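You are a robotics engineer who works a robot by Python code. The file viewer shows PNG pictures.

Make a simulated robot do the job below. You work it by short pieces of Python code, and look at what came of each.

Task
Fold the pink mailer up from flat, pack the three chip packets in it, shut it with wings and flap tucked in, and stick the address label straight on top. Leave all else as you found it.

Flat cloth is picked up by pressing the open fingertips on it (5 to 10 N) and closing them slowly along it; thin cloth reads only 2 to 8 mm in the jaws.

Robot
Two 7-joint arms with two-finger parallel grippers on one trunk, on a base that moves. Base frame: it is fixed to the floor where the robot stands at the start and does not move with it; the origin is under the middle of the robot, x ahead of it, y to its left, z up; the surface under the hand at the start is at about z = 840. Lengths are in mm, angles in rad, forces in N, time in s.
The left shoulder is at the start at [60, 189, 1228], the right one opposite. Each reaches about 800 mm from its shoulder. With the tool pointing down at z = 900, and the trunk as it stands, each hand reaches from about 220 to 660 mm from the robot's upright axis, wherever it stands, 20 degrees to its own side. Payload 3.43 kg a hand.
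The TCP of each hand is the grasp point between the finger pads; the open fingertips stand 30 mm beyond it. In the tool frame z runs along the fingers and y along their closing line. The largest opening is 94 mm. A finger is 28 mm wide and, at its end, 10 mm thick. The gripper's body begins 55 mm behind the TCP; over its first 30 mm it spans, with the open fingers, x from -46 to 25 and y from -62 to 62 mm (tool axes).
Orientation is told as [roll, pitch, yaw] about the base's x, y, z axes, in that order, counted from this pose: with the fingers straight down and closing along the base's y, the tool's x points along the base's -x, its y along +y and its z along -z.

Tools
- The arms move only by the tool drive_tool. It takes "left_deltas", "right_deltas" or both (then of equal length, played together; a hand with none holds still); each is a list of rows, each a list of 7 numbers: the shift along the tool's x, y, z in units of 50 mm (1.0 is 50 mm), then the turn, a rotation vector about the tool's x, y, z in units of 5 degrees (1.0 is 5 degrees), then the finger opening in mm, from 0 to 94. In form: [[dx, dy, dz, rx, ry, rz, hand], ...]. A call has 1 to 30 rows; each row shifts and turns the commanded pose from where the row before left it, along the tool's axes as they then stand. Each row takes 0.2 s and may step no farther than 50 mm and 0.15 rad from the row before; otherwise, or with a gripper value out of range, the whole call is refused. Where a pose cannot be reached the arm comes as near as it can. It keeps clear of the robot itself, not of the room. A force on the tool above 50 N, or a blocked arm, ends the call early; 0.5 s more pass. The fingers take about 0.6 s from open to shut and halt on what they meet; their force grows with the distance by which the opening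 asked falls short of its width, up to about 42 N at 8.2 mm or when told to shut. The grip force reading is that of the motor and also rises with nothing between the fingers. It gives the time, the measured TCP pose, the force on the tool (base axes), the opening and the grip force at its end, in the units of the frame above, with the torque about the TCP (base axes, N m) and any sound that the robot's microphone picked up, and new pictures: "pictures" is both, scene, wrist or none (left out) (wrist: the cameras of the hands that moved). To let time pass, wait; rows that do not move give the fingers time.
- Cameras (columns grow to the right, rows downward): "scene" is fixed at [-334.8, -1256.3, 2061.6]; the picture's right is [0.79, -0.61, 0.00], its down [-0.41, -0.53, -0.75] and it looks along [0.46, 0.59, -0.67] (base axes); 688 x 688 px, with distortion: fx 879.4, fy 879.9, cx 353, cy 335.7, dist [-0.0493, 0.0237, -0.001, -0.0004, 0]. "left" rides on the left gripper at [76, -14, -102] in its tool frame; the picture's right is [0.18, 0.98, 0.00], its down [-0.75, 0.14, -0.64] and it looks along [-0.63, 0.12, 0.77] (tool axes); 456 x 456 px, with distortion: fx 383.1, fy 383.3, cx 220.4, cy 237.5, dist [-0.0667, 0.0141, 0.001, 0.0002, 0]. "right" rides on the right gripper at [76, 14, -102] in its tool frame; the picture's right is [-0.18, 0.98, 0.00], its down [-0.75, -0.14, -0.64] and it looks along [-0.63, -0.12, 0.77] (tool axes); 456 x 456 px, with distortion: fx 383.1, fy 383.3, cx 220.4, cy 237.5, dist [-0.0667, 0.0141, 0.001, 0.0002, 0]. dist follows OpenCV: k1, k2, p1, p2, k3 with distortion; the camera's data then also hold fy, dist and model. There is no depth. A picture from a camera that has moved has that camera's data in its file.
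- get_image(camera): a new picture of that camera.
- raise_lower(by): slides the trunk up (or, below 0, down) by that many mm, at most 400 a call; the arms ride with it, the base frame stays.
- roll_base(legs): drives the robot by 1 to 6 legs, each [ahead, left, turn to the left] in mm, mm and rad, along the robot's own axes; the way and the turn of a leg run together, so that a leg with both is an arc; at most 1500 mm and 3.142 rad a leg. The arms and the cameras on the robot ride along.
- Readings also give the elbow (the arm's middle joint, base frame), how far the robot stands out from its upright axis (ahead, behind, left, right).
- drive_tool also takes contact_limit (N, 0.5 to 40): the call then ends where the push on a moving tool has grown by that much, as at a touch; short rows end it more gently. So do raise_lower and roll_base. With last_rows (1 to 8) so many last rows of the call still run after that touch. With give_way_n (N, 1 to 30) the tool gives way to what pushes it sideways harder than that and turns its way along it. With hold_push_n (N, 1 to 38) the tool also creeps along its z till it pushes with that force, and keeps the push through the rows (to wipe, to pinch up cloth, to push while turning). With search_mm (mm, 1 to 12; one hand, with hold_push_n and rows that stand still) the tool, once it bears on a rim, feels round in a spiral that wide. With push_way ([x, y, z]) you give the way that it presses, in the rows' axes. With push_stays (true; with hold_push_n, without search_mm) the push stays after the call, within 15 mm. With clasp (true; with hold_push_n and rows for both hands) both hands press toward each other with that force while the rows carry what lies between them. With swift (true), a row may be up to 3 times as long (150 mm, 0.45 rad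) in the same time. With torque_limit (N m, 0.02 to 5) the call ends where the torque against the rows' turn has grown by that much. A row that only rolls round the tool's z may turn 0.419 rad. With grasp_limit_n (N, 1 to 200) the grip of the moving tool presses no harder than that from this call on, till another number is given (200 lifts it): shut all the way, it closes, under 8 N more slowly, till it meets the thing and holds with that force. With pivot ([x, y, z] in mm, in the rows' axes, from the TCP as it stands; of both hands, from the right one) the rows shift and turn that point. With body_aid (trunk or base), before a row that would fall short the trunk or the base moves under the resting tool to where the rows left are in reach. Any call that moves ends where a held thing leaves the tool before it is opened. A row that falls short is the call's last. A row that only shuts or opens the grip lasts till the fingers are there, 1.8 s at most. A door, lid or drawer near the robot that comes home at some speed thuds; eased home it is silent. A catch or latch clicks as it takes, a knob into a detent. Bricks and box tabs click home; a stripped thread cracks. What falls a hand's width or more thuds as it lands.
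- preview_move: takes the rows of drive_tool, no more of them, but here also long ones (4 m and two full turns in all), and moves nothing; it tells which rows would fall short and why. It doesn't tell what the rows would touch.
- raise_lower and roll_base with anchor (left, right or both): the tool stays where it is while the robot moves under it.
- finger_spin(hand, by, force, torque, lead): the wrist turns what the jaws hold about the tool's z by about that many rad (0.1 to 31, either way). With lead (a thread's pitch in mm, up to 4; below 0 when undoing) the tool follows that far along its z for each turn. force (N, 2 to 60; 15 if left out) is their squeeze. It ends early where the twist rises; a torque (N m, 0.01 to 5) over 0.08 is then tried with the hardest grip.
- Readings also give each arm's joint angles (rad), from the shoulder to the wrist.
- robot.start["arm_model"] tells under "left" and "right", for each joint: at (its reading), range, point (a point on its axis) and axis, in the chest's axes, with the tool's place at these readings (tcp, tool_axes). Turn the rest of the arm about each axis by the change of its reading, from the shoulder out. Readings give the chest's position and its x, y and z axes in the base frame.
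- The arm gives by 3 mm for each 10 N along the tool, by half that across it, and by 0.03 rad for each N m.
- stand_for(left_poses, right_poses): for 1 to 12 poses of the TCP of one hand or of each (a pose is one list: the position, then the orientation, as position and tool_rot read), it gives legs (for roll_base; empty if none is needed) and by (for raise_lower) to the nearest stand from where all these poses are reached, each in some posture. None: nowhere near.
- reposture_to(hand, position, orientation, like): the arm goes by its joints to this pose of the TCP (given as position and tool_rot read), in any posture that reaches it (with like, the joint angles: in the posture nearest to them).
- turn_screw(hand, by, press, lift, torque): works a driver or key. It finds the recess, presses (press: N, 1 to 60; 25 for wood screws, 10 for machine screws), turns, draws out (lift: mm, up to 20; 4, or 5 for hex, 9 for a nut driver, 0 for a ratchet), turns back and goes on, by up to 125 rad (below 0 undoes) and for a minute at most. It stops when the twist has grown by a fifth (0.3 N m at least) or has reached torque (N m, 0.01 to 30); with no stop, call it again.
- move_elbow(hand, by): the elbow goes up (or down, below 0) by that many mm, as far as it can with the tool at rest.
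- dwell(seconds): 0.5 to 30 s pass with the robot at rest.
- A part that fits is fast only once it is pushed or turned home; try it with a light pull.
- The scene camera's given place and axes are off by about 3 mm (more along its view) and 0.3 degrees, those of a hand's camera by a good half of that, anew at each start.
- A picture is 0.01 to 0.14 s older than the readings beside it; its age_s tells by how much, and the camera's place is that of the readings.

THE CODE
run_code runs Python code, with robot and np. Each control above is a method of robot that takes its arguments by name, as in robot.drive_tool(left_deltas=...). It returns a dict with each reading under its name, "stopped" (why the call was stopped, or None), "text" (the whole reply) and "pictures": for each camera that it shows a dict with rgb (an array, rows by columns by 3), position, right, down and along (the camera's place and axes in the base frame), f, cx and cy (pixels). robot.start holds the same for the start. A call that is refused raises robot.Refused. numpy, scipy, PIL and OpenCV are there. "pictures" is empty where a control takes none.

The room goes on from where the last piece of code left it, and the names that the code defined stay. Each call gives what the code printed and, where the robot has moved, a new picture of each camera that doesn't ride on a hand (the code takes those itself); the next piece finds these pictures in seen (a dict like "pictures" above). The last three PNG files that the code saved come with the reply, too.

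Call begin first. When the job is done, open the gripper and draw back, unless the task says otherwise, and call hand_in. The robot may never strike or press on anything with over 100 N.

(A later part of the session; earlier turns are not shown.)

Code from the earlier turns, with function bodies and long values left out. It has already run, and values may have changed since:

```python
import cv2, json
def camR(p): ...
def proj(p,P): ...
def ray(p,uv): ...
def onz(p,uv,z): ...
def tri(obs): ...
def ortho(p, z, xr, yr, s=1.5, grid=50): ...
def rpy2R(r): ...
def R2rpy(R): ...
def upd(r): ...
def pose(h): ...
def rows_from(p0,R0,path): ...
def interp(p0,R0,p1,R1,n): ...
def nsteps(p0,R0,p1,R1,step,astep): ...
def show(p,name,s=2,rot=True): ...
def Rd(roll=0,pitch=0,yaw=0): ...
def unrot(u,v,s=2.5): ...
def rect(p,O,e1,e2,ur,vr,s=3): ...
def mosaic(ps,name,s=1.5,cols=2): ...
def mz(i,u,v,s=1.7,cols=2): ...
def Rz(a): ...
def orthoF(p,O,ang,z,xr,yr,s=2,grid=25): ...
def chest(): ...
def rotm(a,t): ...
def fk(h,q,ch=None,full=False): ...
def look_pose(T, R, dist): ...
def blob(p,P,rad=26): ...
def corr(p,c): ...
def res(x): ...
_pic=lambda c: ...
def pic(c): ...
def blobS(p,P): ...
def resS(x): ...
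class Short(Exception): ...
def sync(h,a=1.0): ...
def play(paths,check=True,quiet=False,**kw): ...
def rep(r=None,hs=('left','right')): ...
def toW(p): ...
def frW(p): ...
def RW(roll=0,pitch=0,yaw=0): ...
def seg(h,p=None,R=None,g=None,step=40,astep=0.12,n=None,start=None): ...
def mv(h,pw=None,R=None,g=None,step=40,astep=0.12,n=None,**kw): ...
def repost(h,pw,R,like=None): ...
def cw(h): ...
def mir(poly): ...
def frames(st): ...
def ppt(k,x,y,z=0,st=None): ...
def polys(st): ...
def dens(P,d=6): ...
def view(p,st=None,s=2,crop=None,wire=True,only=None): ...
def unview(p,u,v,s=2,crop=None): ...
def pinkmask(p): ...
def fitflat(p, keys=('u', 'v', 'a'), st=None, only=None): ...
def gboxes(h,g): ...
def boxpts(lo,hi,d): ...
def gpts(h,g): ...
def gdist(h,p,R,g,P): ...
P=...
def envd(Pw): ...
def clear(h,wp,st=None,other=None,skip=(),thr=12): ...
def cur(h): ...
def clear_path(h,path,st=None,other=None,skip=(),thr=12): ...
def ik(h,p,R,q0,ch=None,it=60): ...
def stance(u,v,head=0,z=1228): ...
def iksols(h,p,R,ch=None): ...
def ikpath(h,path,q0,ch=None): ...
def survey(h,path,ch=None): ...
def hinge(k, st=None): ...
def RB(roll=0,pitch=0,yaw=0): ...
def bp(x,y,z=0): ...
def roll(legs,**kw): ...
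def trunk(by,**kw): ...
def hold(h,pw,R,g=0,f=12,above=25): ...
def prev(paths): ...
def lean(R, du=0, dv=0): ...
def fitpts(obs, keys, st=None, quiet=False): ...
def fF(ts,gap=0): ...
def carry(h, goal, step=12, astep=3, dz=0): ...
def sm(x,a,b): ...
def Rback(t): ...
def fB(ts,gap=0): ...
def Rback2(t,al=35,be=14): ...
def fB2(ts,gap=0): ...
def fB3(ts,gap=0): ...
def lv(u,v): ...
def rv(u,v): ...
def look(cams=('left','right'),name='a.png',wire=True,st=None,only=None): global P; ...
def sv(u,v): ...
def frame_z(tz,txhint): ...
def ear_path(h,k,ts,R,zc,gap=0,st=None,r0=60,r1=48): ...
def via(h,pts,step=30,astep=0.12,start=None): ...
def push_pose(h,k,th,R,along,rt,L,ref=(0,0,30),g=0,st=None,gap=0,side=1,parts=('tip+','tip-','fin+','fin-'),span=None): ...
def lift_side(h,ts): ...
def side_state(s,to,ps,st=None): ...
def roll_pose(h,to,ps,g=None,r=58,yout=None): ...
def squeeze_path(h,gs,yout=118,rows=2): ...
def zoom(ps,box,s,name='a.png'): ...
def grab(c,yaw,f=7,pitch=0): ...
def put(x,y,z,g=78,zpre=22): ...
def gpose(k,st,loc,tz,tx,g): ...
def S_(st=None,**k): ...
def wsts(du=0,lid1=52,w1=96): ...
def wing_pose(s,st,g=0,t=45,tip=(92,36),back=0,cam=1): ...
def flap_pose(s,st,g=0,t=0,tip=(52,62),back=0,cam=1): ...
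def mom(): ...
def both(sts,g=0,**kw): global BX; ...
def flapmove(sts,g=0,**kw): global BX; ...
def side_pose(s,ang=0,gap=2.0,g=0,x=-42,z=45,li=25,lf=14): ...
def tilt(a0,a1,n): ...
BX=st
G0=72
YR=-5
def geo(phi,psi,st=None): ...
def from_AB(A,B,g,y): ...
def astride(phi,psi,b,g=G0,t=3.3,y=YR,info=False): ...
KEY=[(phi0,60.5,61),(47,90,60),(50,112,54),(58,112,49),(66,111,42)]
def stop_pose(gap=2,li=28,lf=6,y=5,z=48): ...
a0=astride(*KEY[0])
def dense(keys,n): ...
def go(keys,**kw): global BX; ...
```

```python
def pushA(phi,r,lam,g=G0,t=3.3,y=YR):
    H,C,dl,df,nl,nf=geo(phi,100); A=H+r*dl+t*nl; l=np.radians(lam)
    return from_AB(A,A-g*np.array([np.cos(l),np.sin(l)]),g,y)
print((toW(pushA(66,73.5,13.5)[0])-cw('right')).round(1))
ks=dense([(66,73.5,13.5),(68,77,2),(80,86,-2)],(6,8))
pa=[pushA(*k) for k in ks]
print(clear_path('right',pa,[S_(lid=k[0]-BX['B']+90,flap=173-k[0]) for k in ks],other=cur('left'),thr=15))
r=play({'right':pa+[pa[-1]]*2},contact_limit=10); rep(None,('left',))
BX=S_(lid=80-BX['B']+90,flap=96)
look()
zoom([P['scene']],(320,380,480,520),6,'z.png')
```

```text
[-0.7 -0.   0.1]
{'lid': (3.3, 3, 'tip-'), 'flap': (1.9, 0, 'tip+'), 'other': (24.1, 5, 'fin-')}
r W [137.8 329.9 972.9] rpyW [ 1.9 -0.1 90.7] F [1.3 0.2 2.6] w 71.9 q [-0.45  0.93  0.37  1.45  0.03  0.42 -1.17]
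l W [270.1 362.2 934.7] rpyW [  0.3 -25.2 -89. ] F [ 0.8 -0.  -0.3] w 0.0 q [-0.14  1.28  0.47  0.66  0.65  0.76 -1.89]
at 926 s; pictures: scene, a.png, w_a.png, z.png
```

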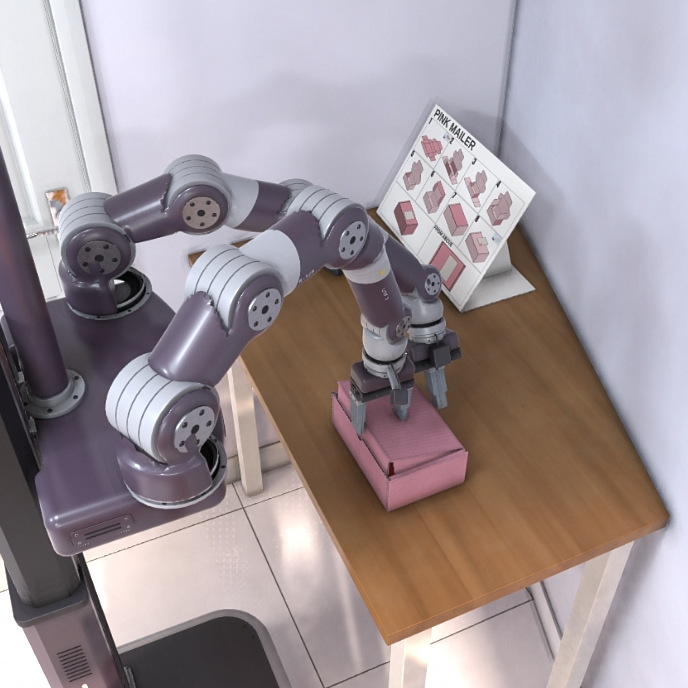

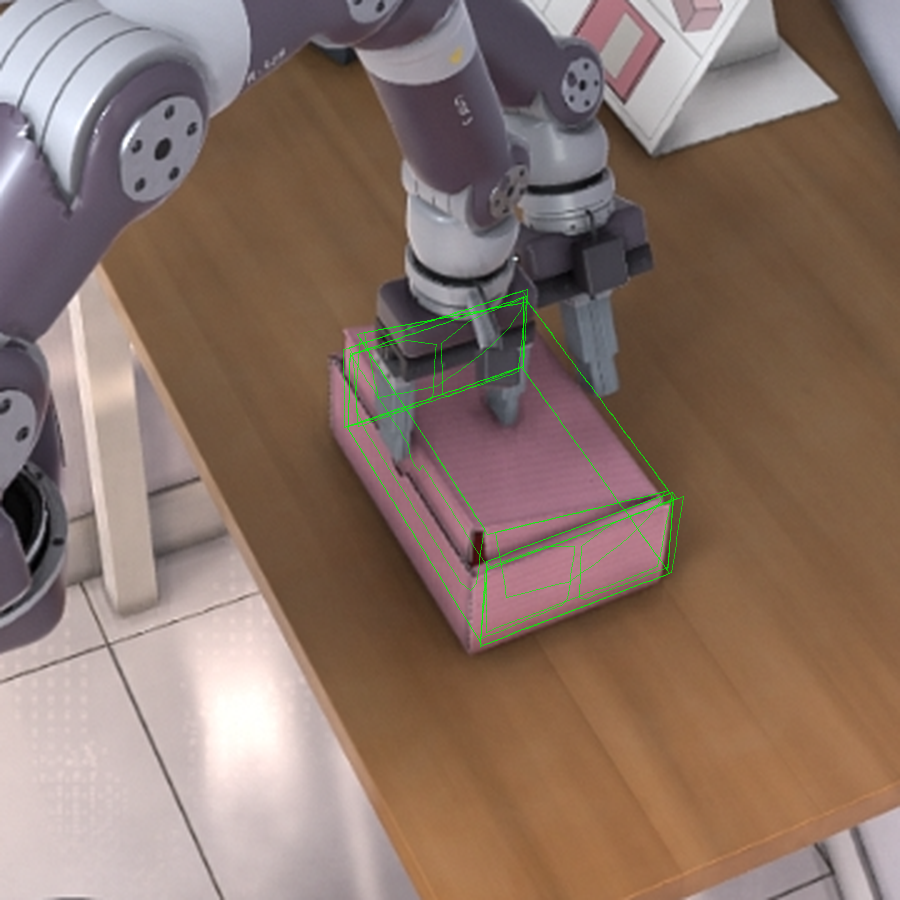

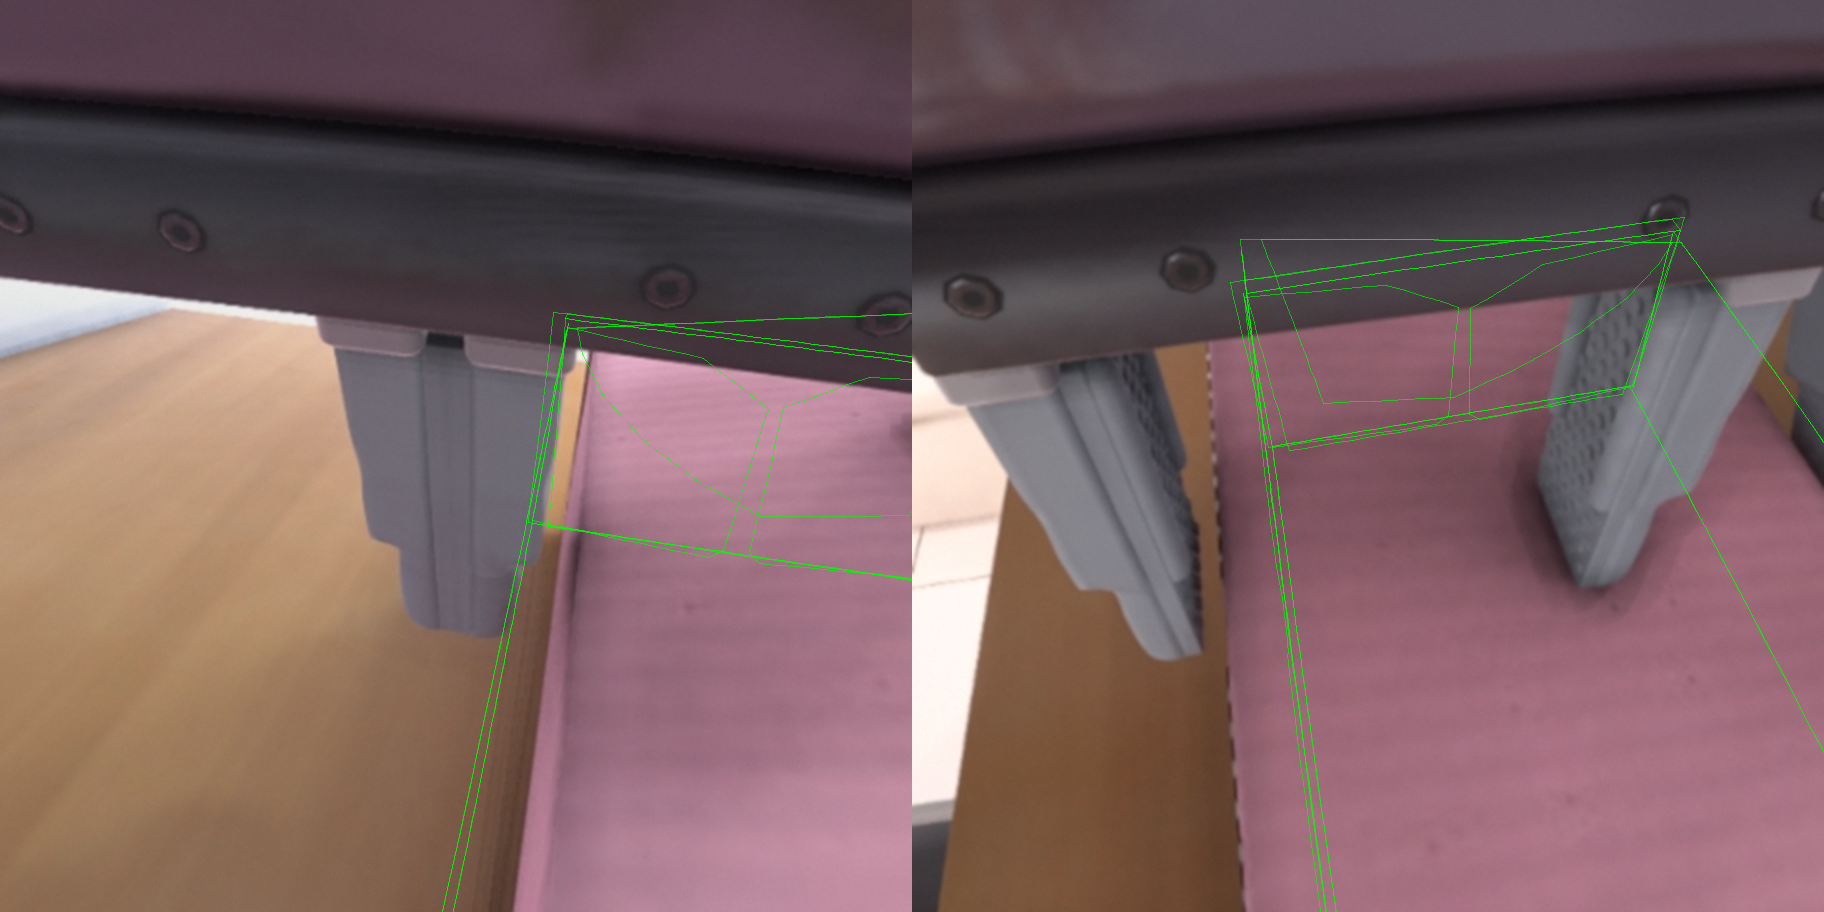

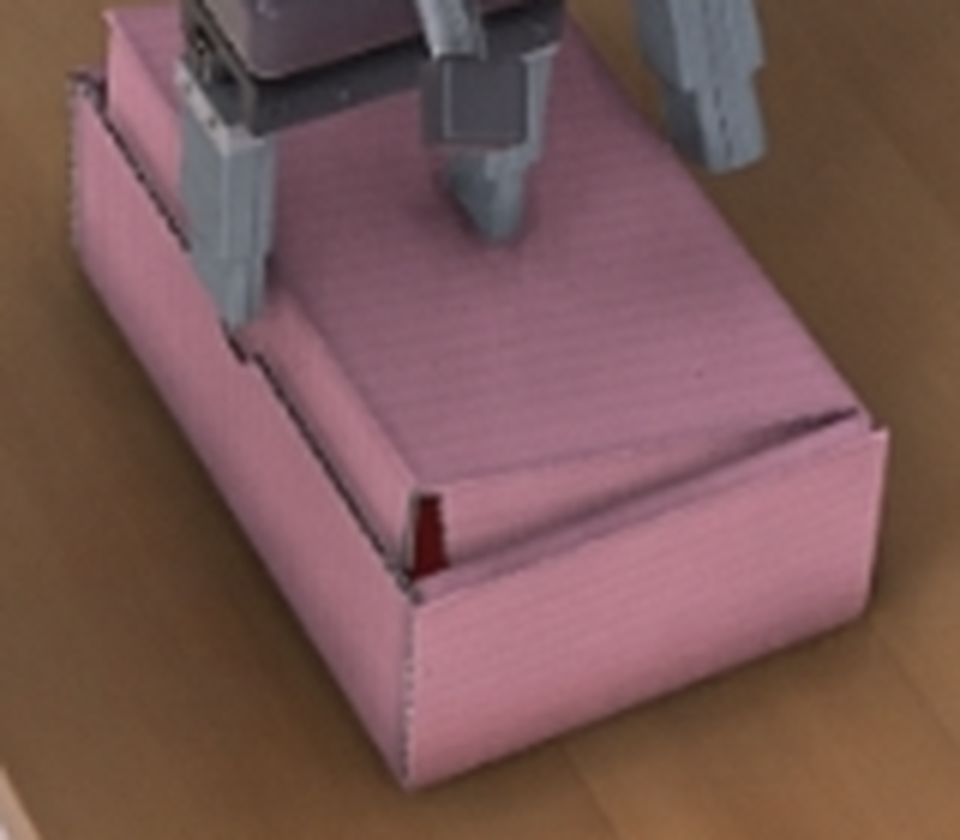

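```python
BX['u']-=11
ks=dense([(80,75,-2),(84,75,-6),(90.5,74,-6)],(4,8))
pa=[pushA(*k) for k in ks]
print((toW(pa[0][0])-cw('right')).round(1))
r=play({'right':pa+[pa[-1]]*2},contact_limit=12); rep(None,('left',))
BX=S_(lid=90-BX['B']+90,flap=88)
look()
zoom([P['scene']],(320,380,480,520),6,'z.png')
```

```text
[ 0.1  0.2 -2.6]
r W [138.5 329.2 959.5] rpyW [ 5.9 -0.2 90.8] F [-1.7  0.1  3.4] w 71.5 q [-0.43  1.01  0.34  1.37  0.09  0.51 -1.24]
l W [269.9 362.2 934.7] rpyW [  0.3 -25.2 -89. ] F [ 0.  -0.1  0.7] w 0.0 q [-0.14  1.28  0.47  0.66  0.65  0.76 -1.89]
at 929 s; pictures: scene, a.png, w_a.png, z.png
```

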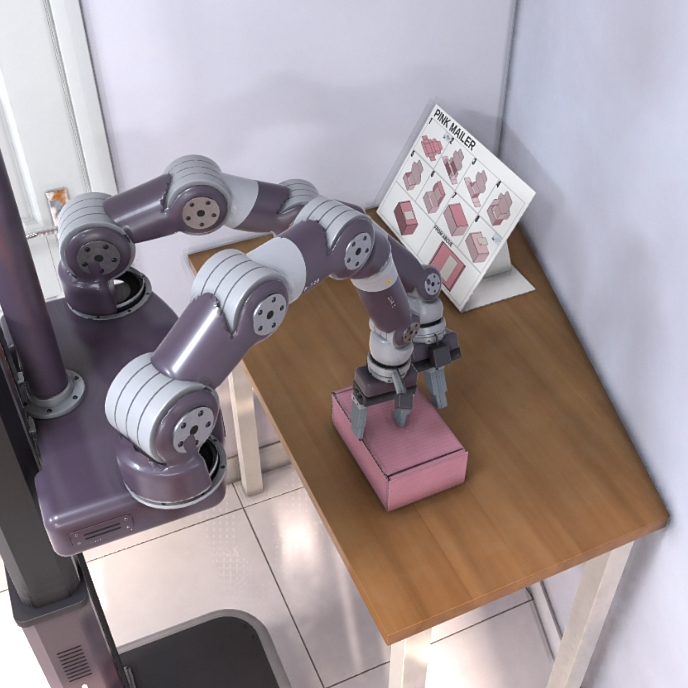

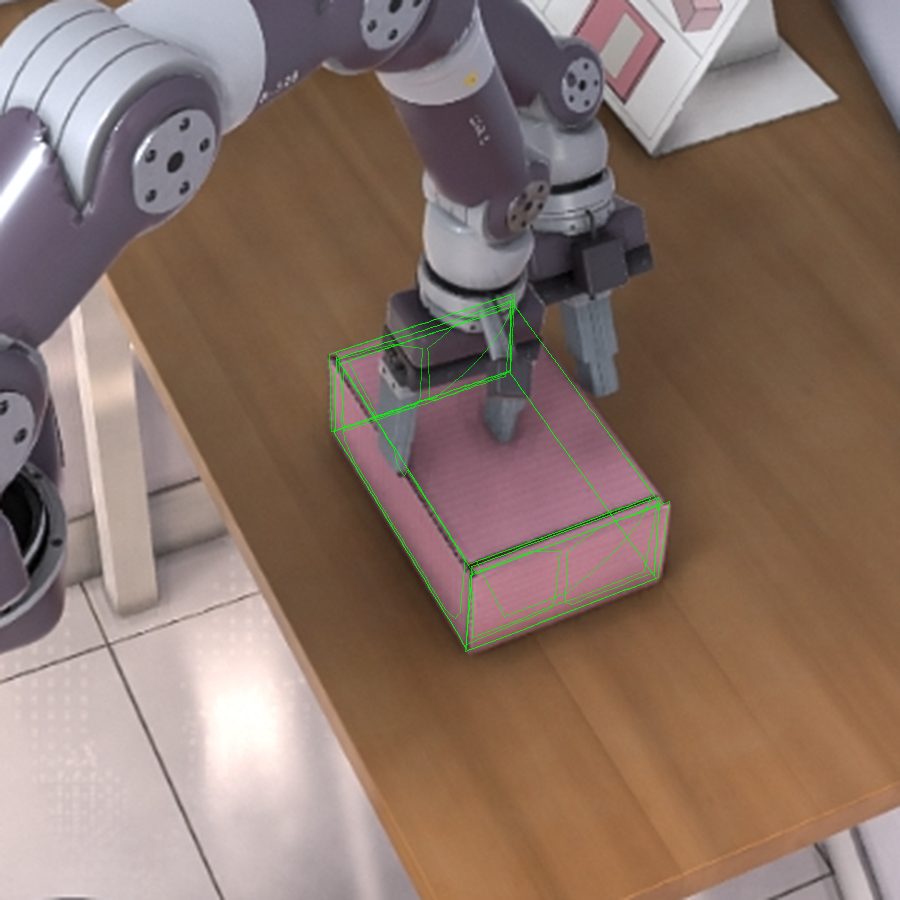

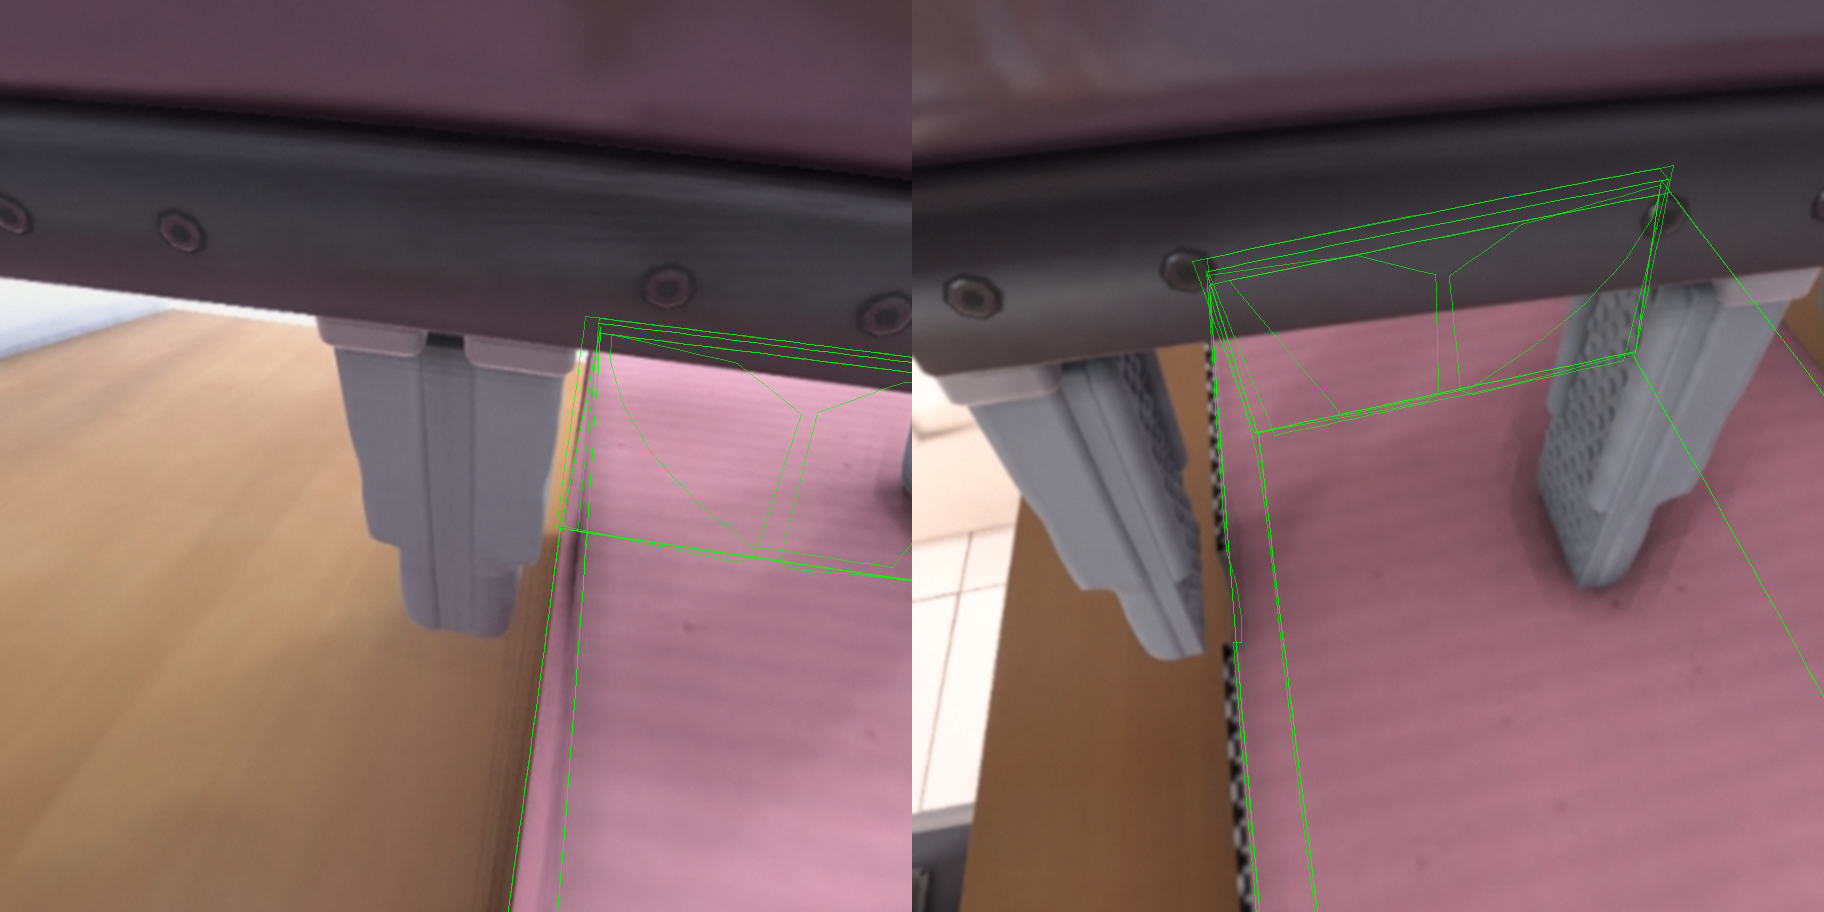

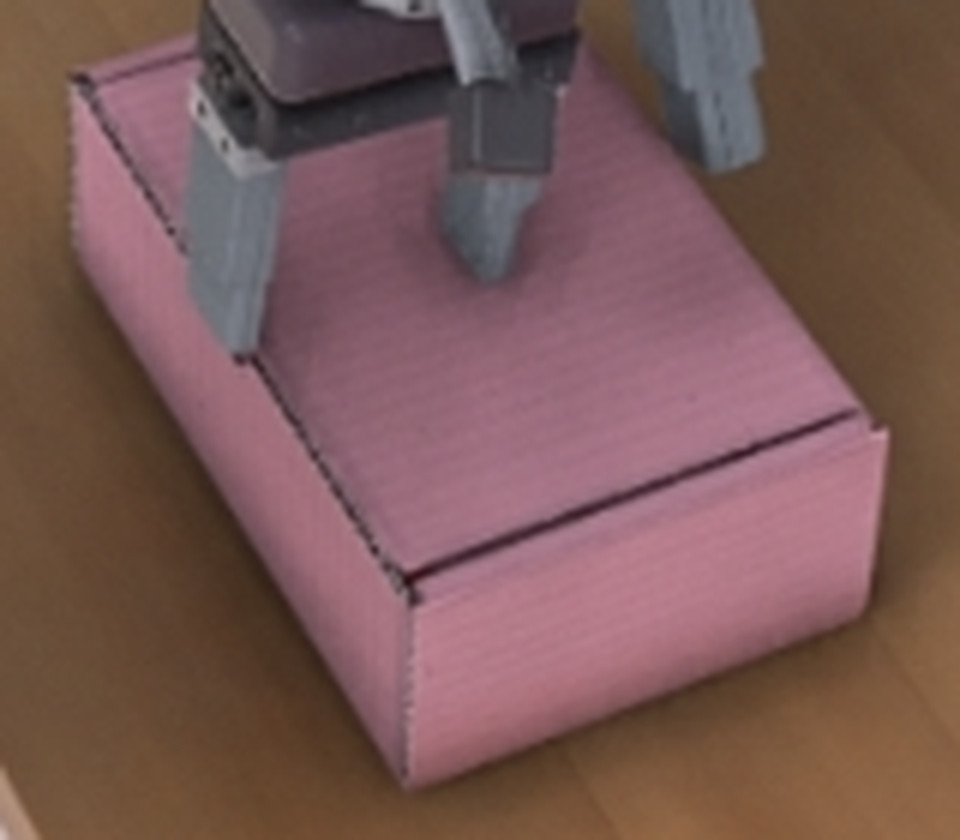

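```python
p0=cw('right')
r=mv('right',p0-[0,0,4],step=0.7,contact_limit=5)
print(toW(pose('right')[0])-p0)
mv('right',cw('right')+[0,0,8],step=2,quiet=True)
play({'right':via('right',[(cw('right')+[-10,0,40],None,None),([120,170,1030],RW(0,-10,90),90)],step=25),'left':via('left',[(cw('left')+[5,20,50],None,None),([200,500,1030],RW(0,-10,-90),90)],step=25)})
r=upd(robot.dwell(seconds=5))
look()
zoom([P['scene']],(320,380,480,520),6,'z.png')
```

```text
r W [137.8 328.5 957.1] rpyW [ 5.7 -0.1 90.7] F [ 0.6 -0.6  2.6] w 71.4 q [-0.43  1.02  0.35  1.36  0.09  0.5  -1.24]
[-1.99 -0.7  -2.06]
r W [ 123.   168.3 1030.3] rpyW [  0.2 -10.   89.9] F [ 1.3  0.2 -0.3] w 89.7 q [ 0.03  0.59  0.6   1.65  0.53  0.35 -2.11]
l W [ 201.1  500.2 1030.9] rpyW [ -0.2 -10.  -89.8] F [0.6 0.5 1. ] w 89.8 q [ 0.03  0.67  0.72  1.17  0.31  0.6  -1.85]
at 939 s; pictures: scene, a.png, w_a.png, z.png
```

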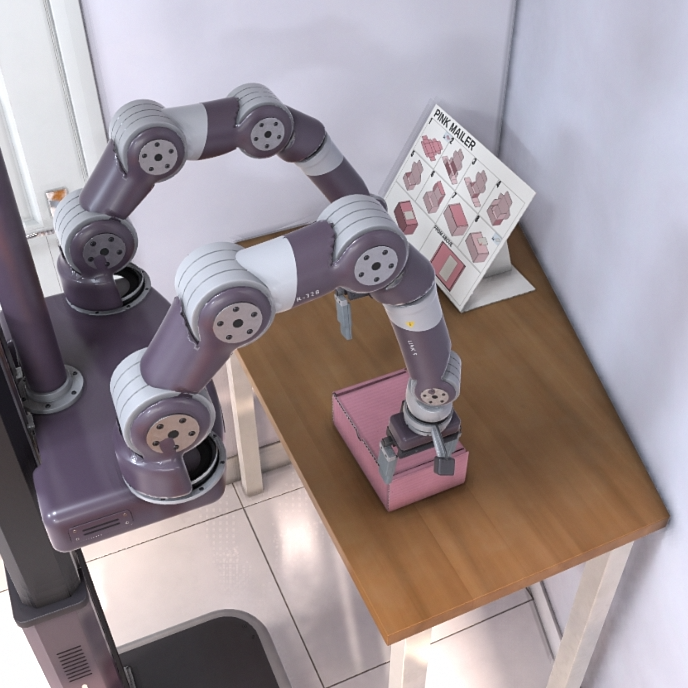

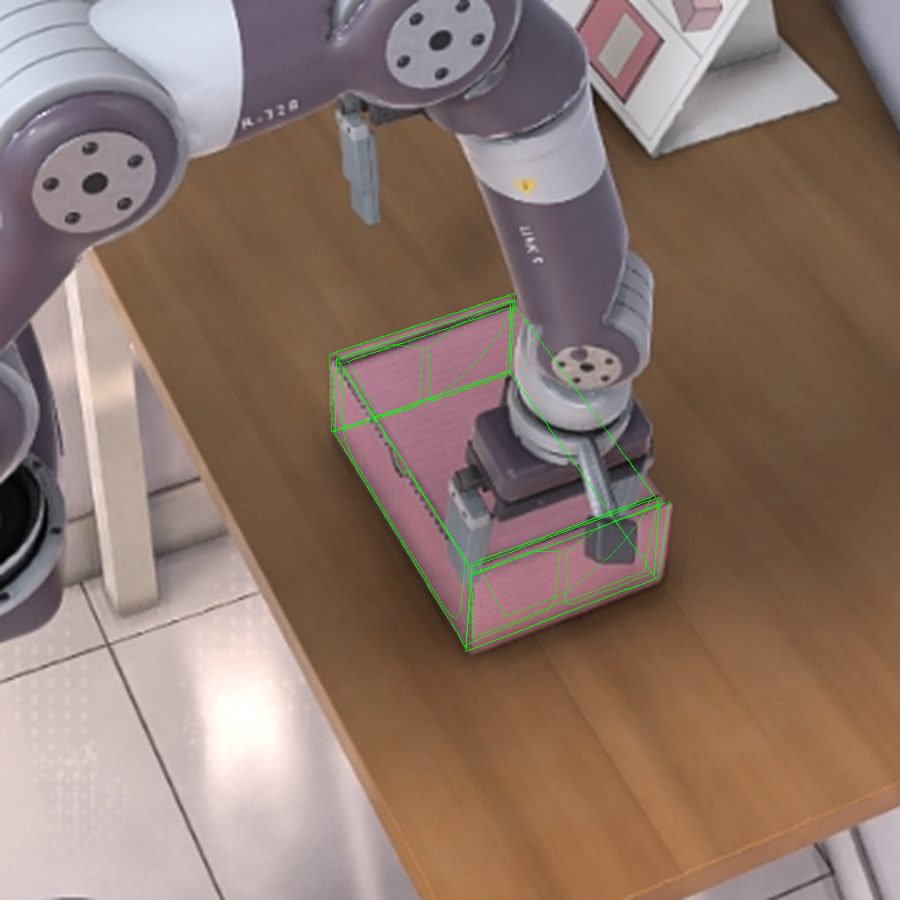

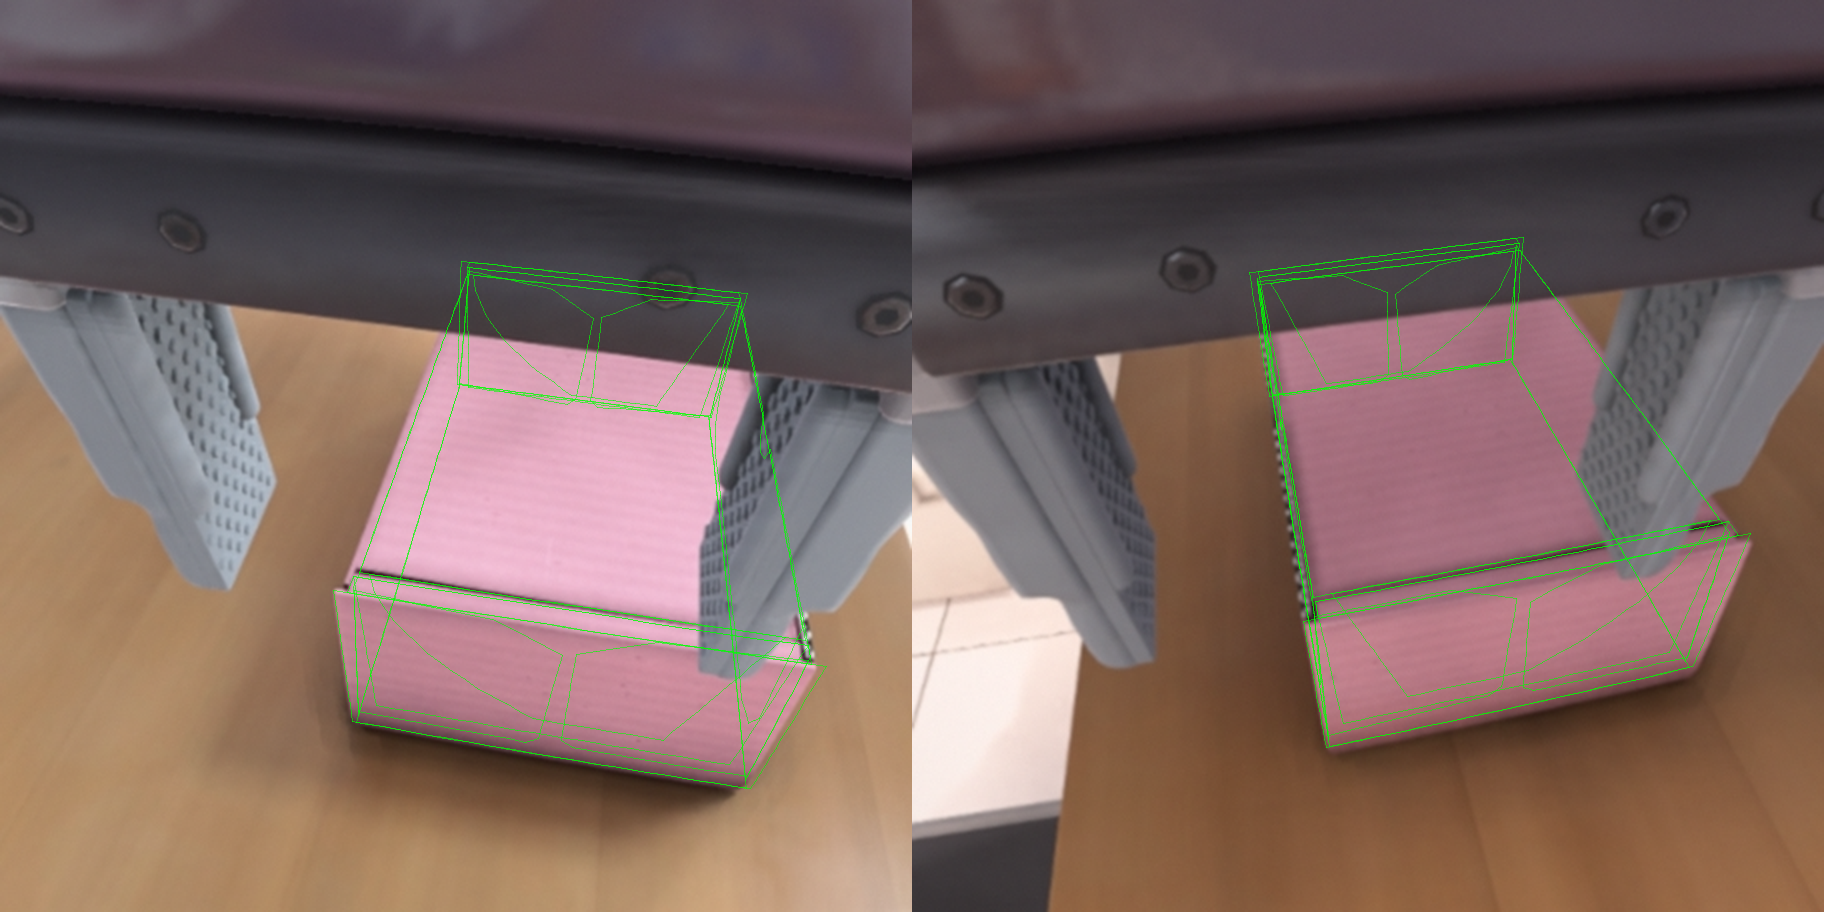

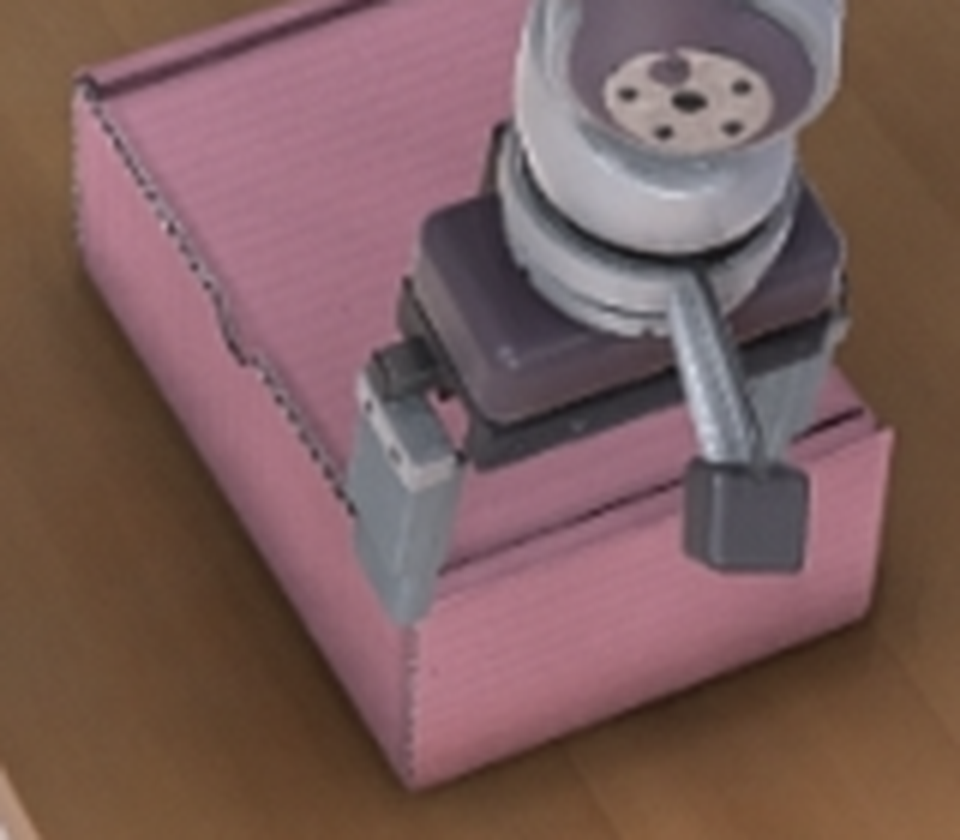

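```python
play({'right':via('right',[([20,130,1040],RW(0,0,0),40)],step=30),'left':via('left',[([150,520,1040],RW(0,-10,0),94)],step=30)})
roll([[0,320,0]])
mv('left',[215,885,1000],RW(0,-12,18),94)
L1=pic('left'); view(L1,None,2,None,False).save('z1.png')
mv('left',[235,850,975],RW(0,-12,60),94)
L2=pic('left'); view(L2,None,2,None,False).save('z2.png')
```

```text
r W [  18.9  129.9 1039.9] rpyW [ 0.1 -0.1 -0.1] F [-0.  -0.3 -0.1] w 40.4 q [ 0.07  0.44  0.61  2.09  1.03  0.   -1.1 ]
l W [ 149.7  519.  1039.5] rpyW [ -0.2 -10.   -0. ] F [-0.6 -0.2 -0.1] w 93.4 q [-0.01  0.52  0.66  1.66  0.01  0.12  0.01]
robot W [-298.01  657.37] head -0.2 None
l W [214.7 886.6 998.3] rpyW [  0.1 -12.   18.2] F [-0.1 -0.4 -0.4] w 93.4 q [ 0.07  0.76  0.63  1.34 -0.24  0.22  0.47]
l W [236.3 853.1 974.8] rpyW [ -0.2 -11.8  60.2] F [0.2 0.7 0.1] w 93.4 q [-0.06  0.88  0.7   1.02 -0.4   0.48  1.46]
at 948 s; pictures: scene, z1.png, z2.png
```

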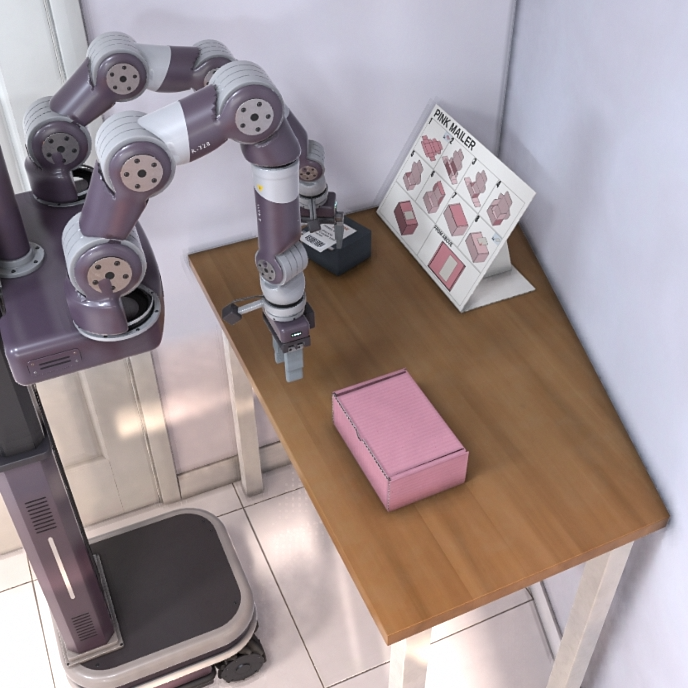

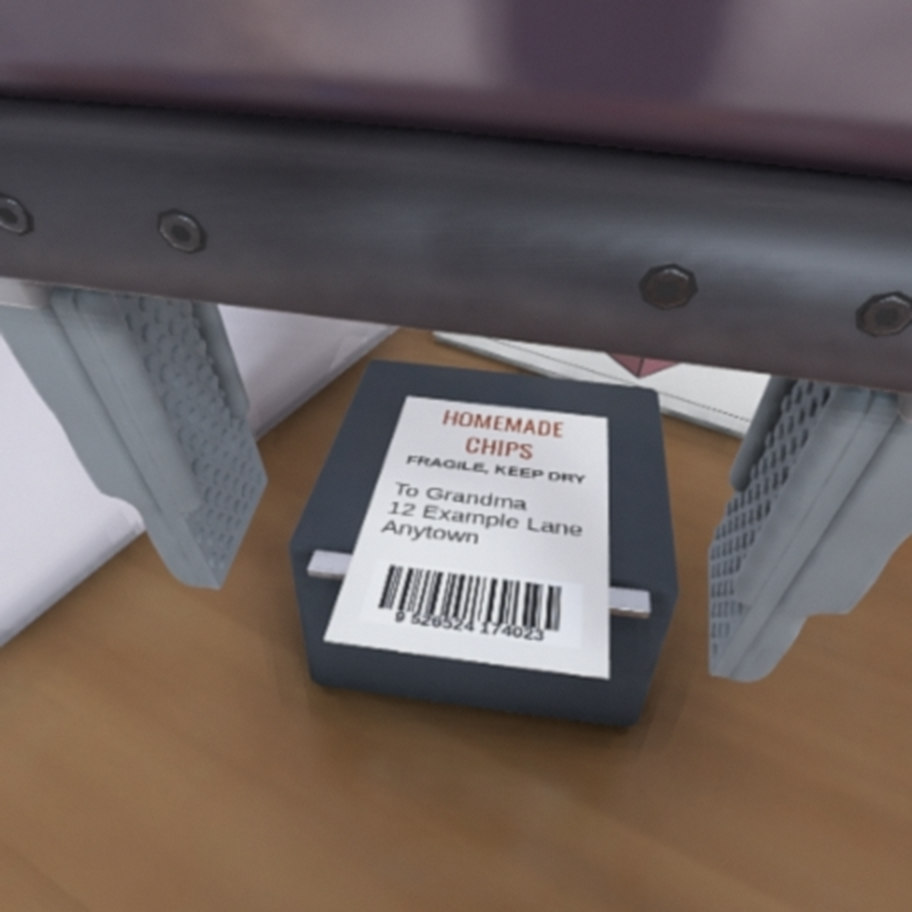

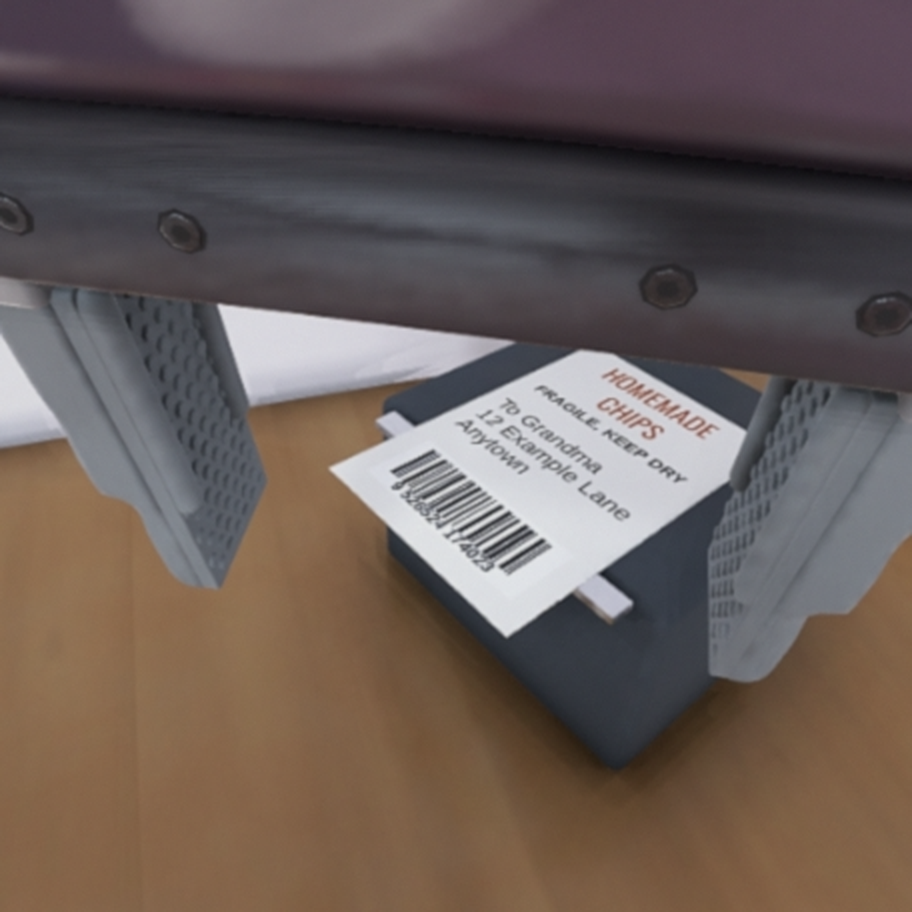

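```python
mv('left',[225,880,990],RW(0,-12,10),94,quiet=True)
mv('left',[235,905,985],RW(0,-10,-28),94)
L3=pic('left'); view(L3,None,2,None,False).save('z1.png')
mv('left',[230,790,990],RW(0,-12,0),94,quiet=True)
try:
    mv('left',[300,770,965],RW(0,-33,0),94)
except Short as e: print(e)
L4=pic('left'); view(L4,None,2,None,False).save('z2.png')
def T(*o):
    X,e=tri([(p,unview(p,*uv)) for p,uv in o]); print(toW(X).round(1),np.round(e,1)); return toW(X)
FLc=T((L1,(323,641)),(L2,(329,469))); FRc=T((L1,(610,678)),(L2,(507,637)))
T((L1,(650,612)),(L2,(612,622)));T((L1,(307,572)),(L2,(377,424)));
```

```text
l W [234.9 905.3 983.4] rpyW [ -0.3 -10.1 -28.1] F [ 1.2 -1.  -0.4] w 93.4 q [ 0.18  0.88  0.59  1.16  0.3   0.39 -0.94]
l W [300.3 770.4 963.5] rpyW [ -0.1 -32.8   0. ] F [ 0.1 -0.4 -0.3] w 93.4 q [-0.17  0.8   1.25  0.43 -0.81  0.13  0.95]
[221.  928.9 918. ] [0.4 0.4]
[247.4 859.7 918.5] [0.5 0.5]
[273.4 857.5 917. ] [1. 1.]
[239.8 949.  915. ] [0.4 0.4]
at 954 s; pictures: scene, z1.png, z2.png
```

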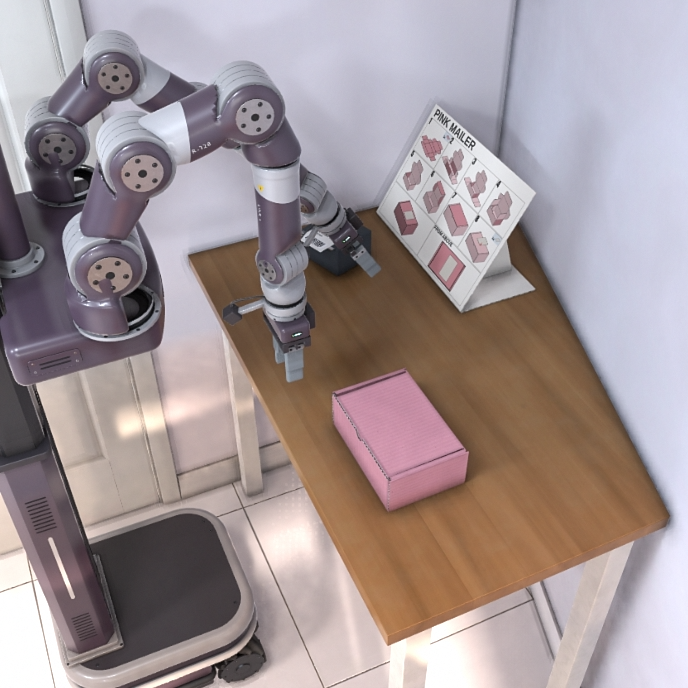

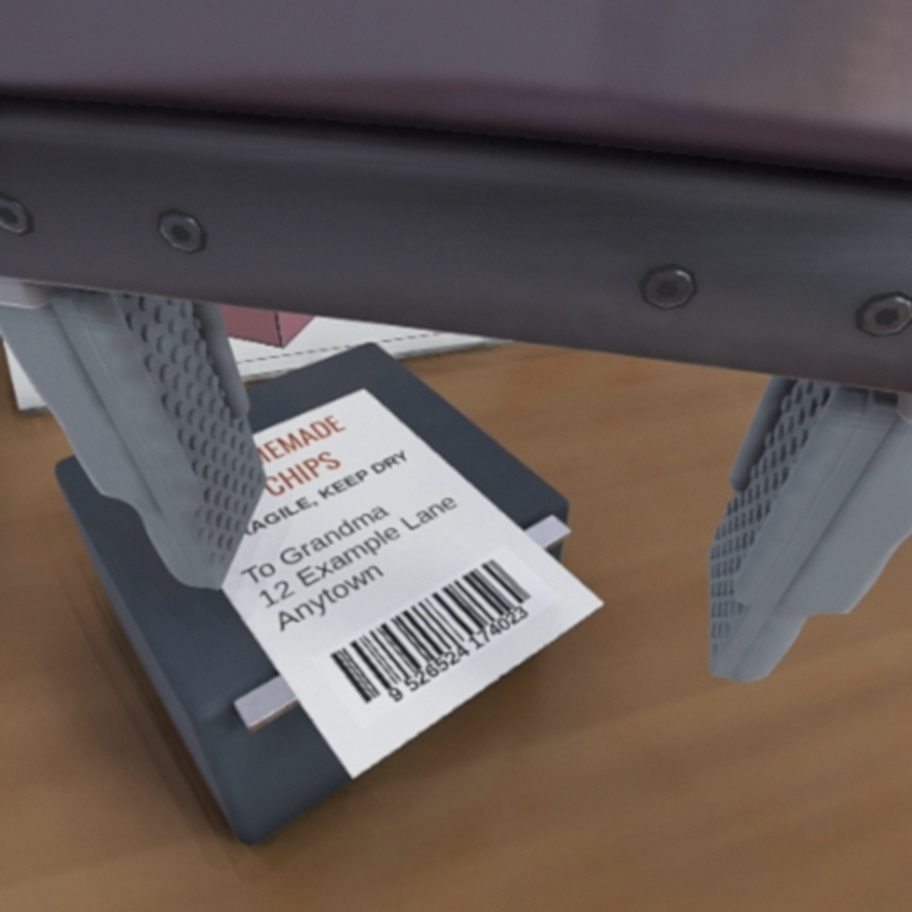

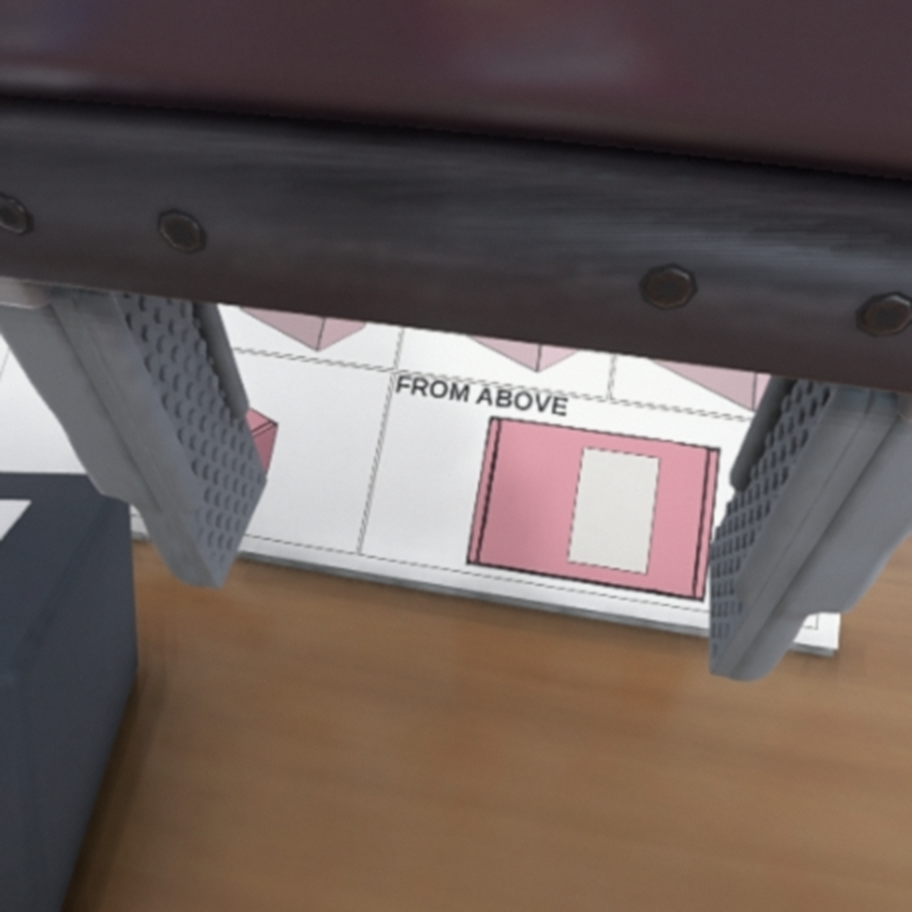

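```python
def und(p,pts):
    K=np.array([[p['f'],0,p['cx']],[0,p['fy'],p['cy']],[0,0,1]])
    return cv2.undistortPoints(np.array([unview(p,*q) for q in pts],float).reshape(-1,1,2),K,np.array(p['dist'],float)).reshape(-1,2).astype(np.float32)
src=und(L4,[(491,417),(720,449),(703,600),(468,563)]); dst=np.float32([(76,113.8),(76,-113.8),(-76,-113.8),(-76,113.8)])
Hh=cv2.getPerspectiveTransform(src,dst)
lab=cv2.perspectiveTransform(und(L4,[(582,448),(660,458),(647,574),(568,562)]).reshape(-1,1,2),Hh).reshape(-1,2); print(lab.round(1),lab.mean(0))
zoom([L4],(225,195,370,310),8,'z.png')
FLc=T((L1,(323,641)),(L2,(329,469)),(L3,(354,778))); FRc=T((L1,(610,678)),(L2,(507,637)),(L3,(603,603)))
BRc=T((L1,(608,418)),(L3,(364,389)))
print(toW(onz(L1,[unview(L1,407,396),unview(L1,608,418),unview(L1,323,641),unview(L1,610,678)],917.5)).round(1))
print('bar',);T((L1,(650,612)),(L2,(612,622)),(L3,(571,532)));T((L1,(307,572)),(L2,(377,424)),(L3,(247,722)));
mv('left',[200,770,1000],RW(0,-12,0),94)
```

```text
[[ 57.1  19.6]
 [ 58.2 -57.2]
 [-59.2 -58.4]
 [-59.4  17.8]] [ -0.79 -19.54]
[221.6 930.7 916. ] [1.  0.6 0.6]
[248.6 860.9 916.1] [1.1 0.8 0.7]
[357.3 901.  913.6] [0.4 0.4]
[[326.4 969.6 917.5]
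 [352.8 899.7 917.5]
 [221.7 929.4 917.5]
 [248.6 860.1 917.5]]
bar
[274.8 858.5 914.8] [1.4 1.1 0.6]
[240.9 950.8 913.6] [0.6 1.  1. ]
l W [199.9 769.1 999.6] rpyW [ -0.2 -12.4   0.2] F [ 0.4 -0.3  0.3] w 93.4 q [-0.18  0.76  0.62  1.41 -0.26  0.15  0.43]
at 955 s; pictures: scene, z.png
```

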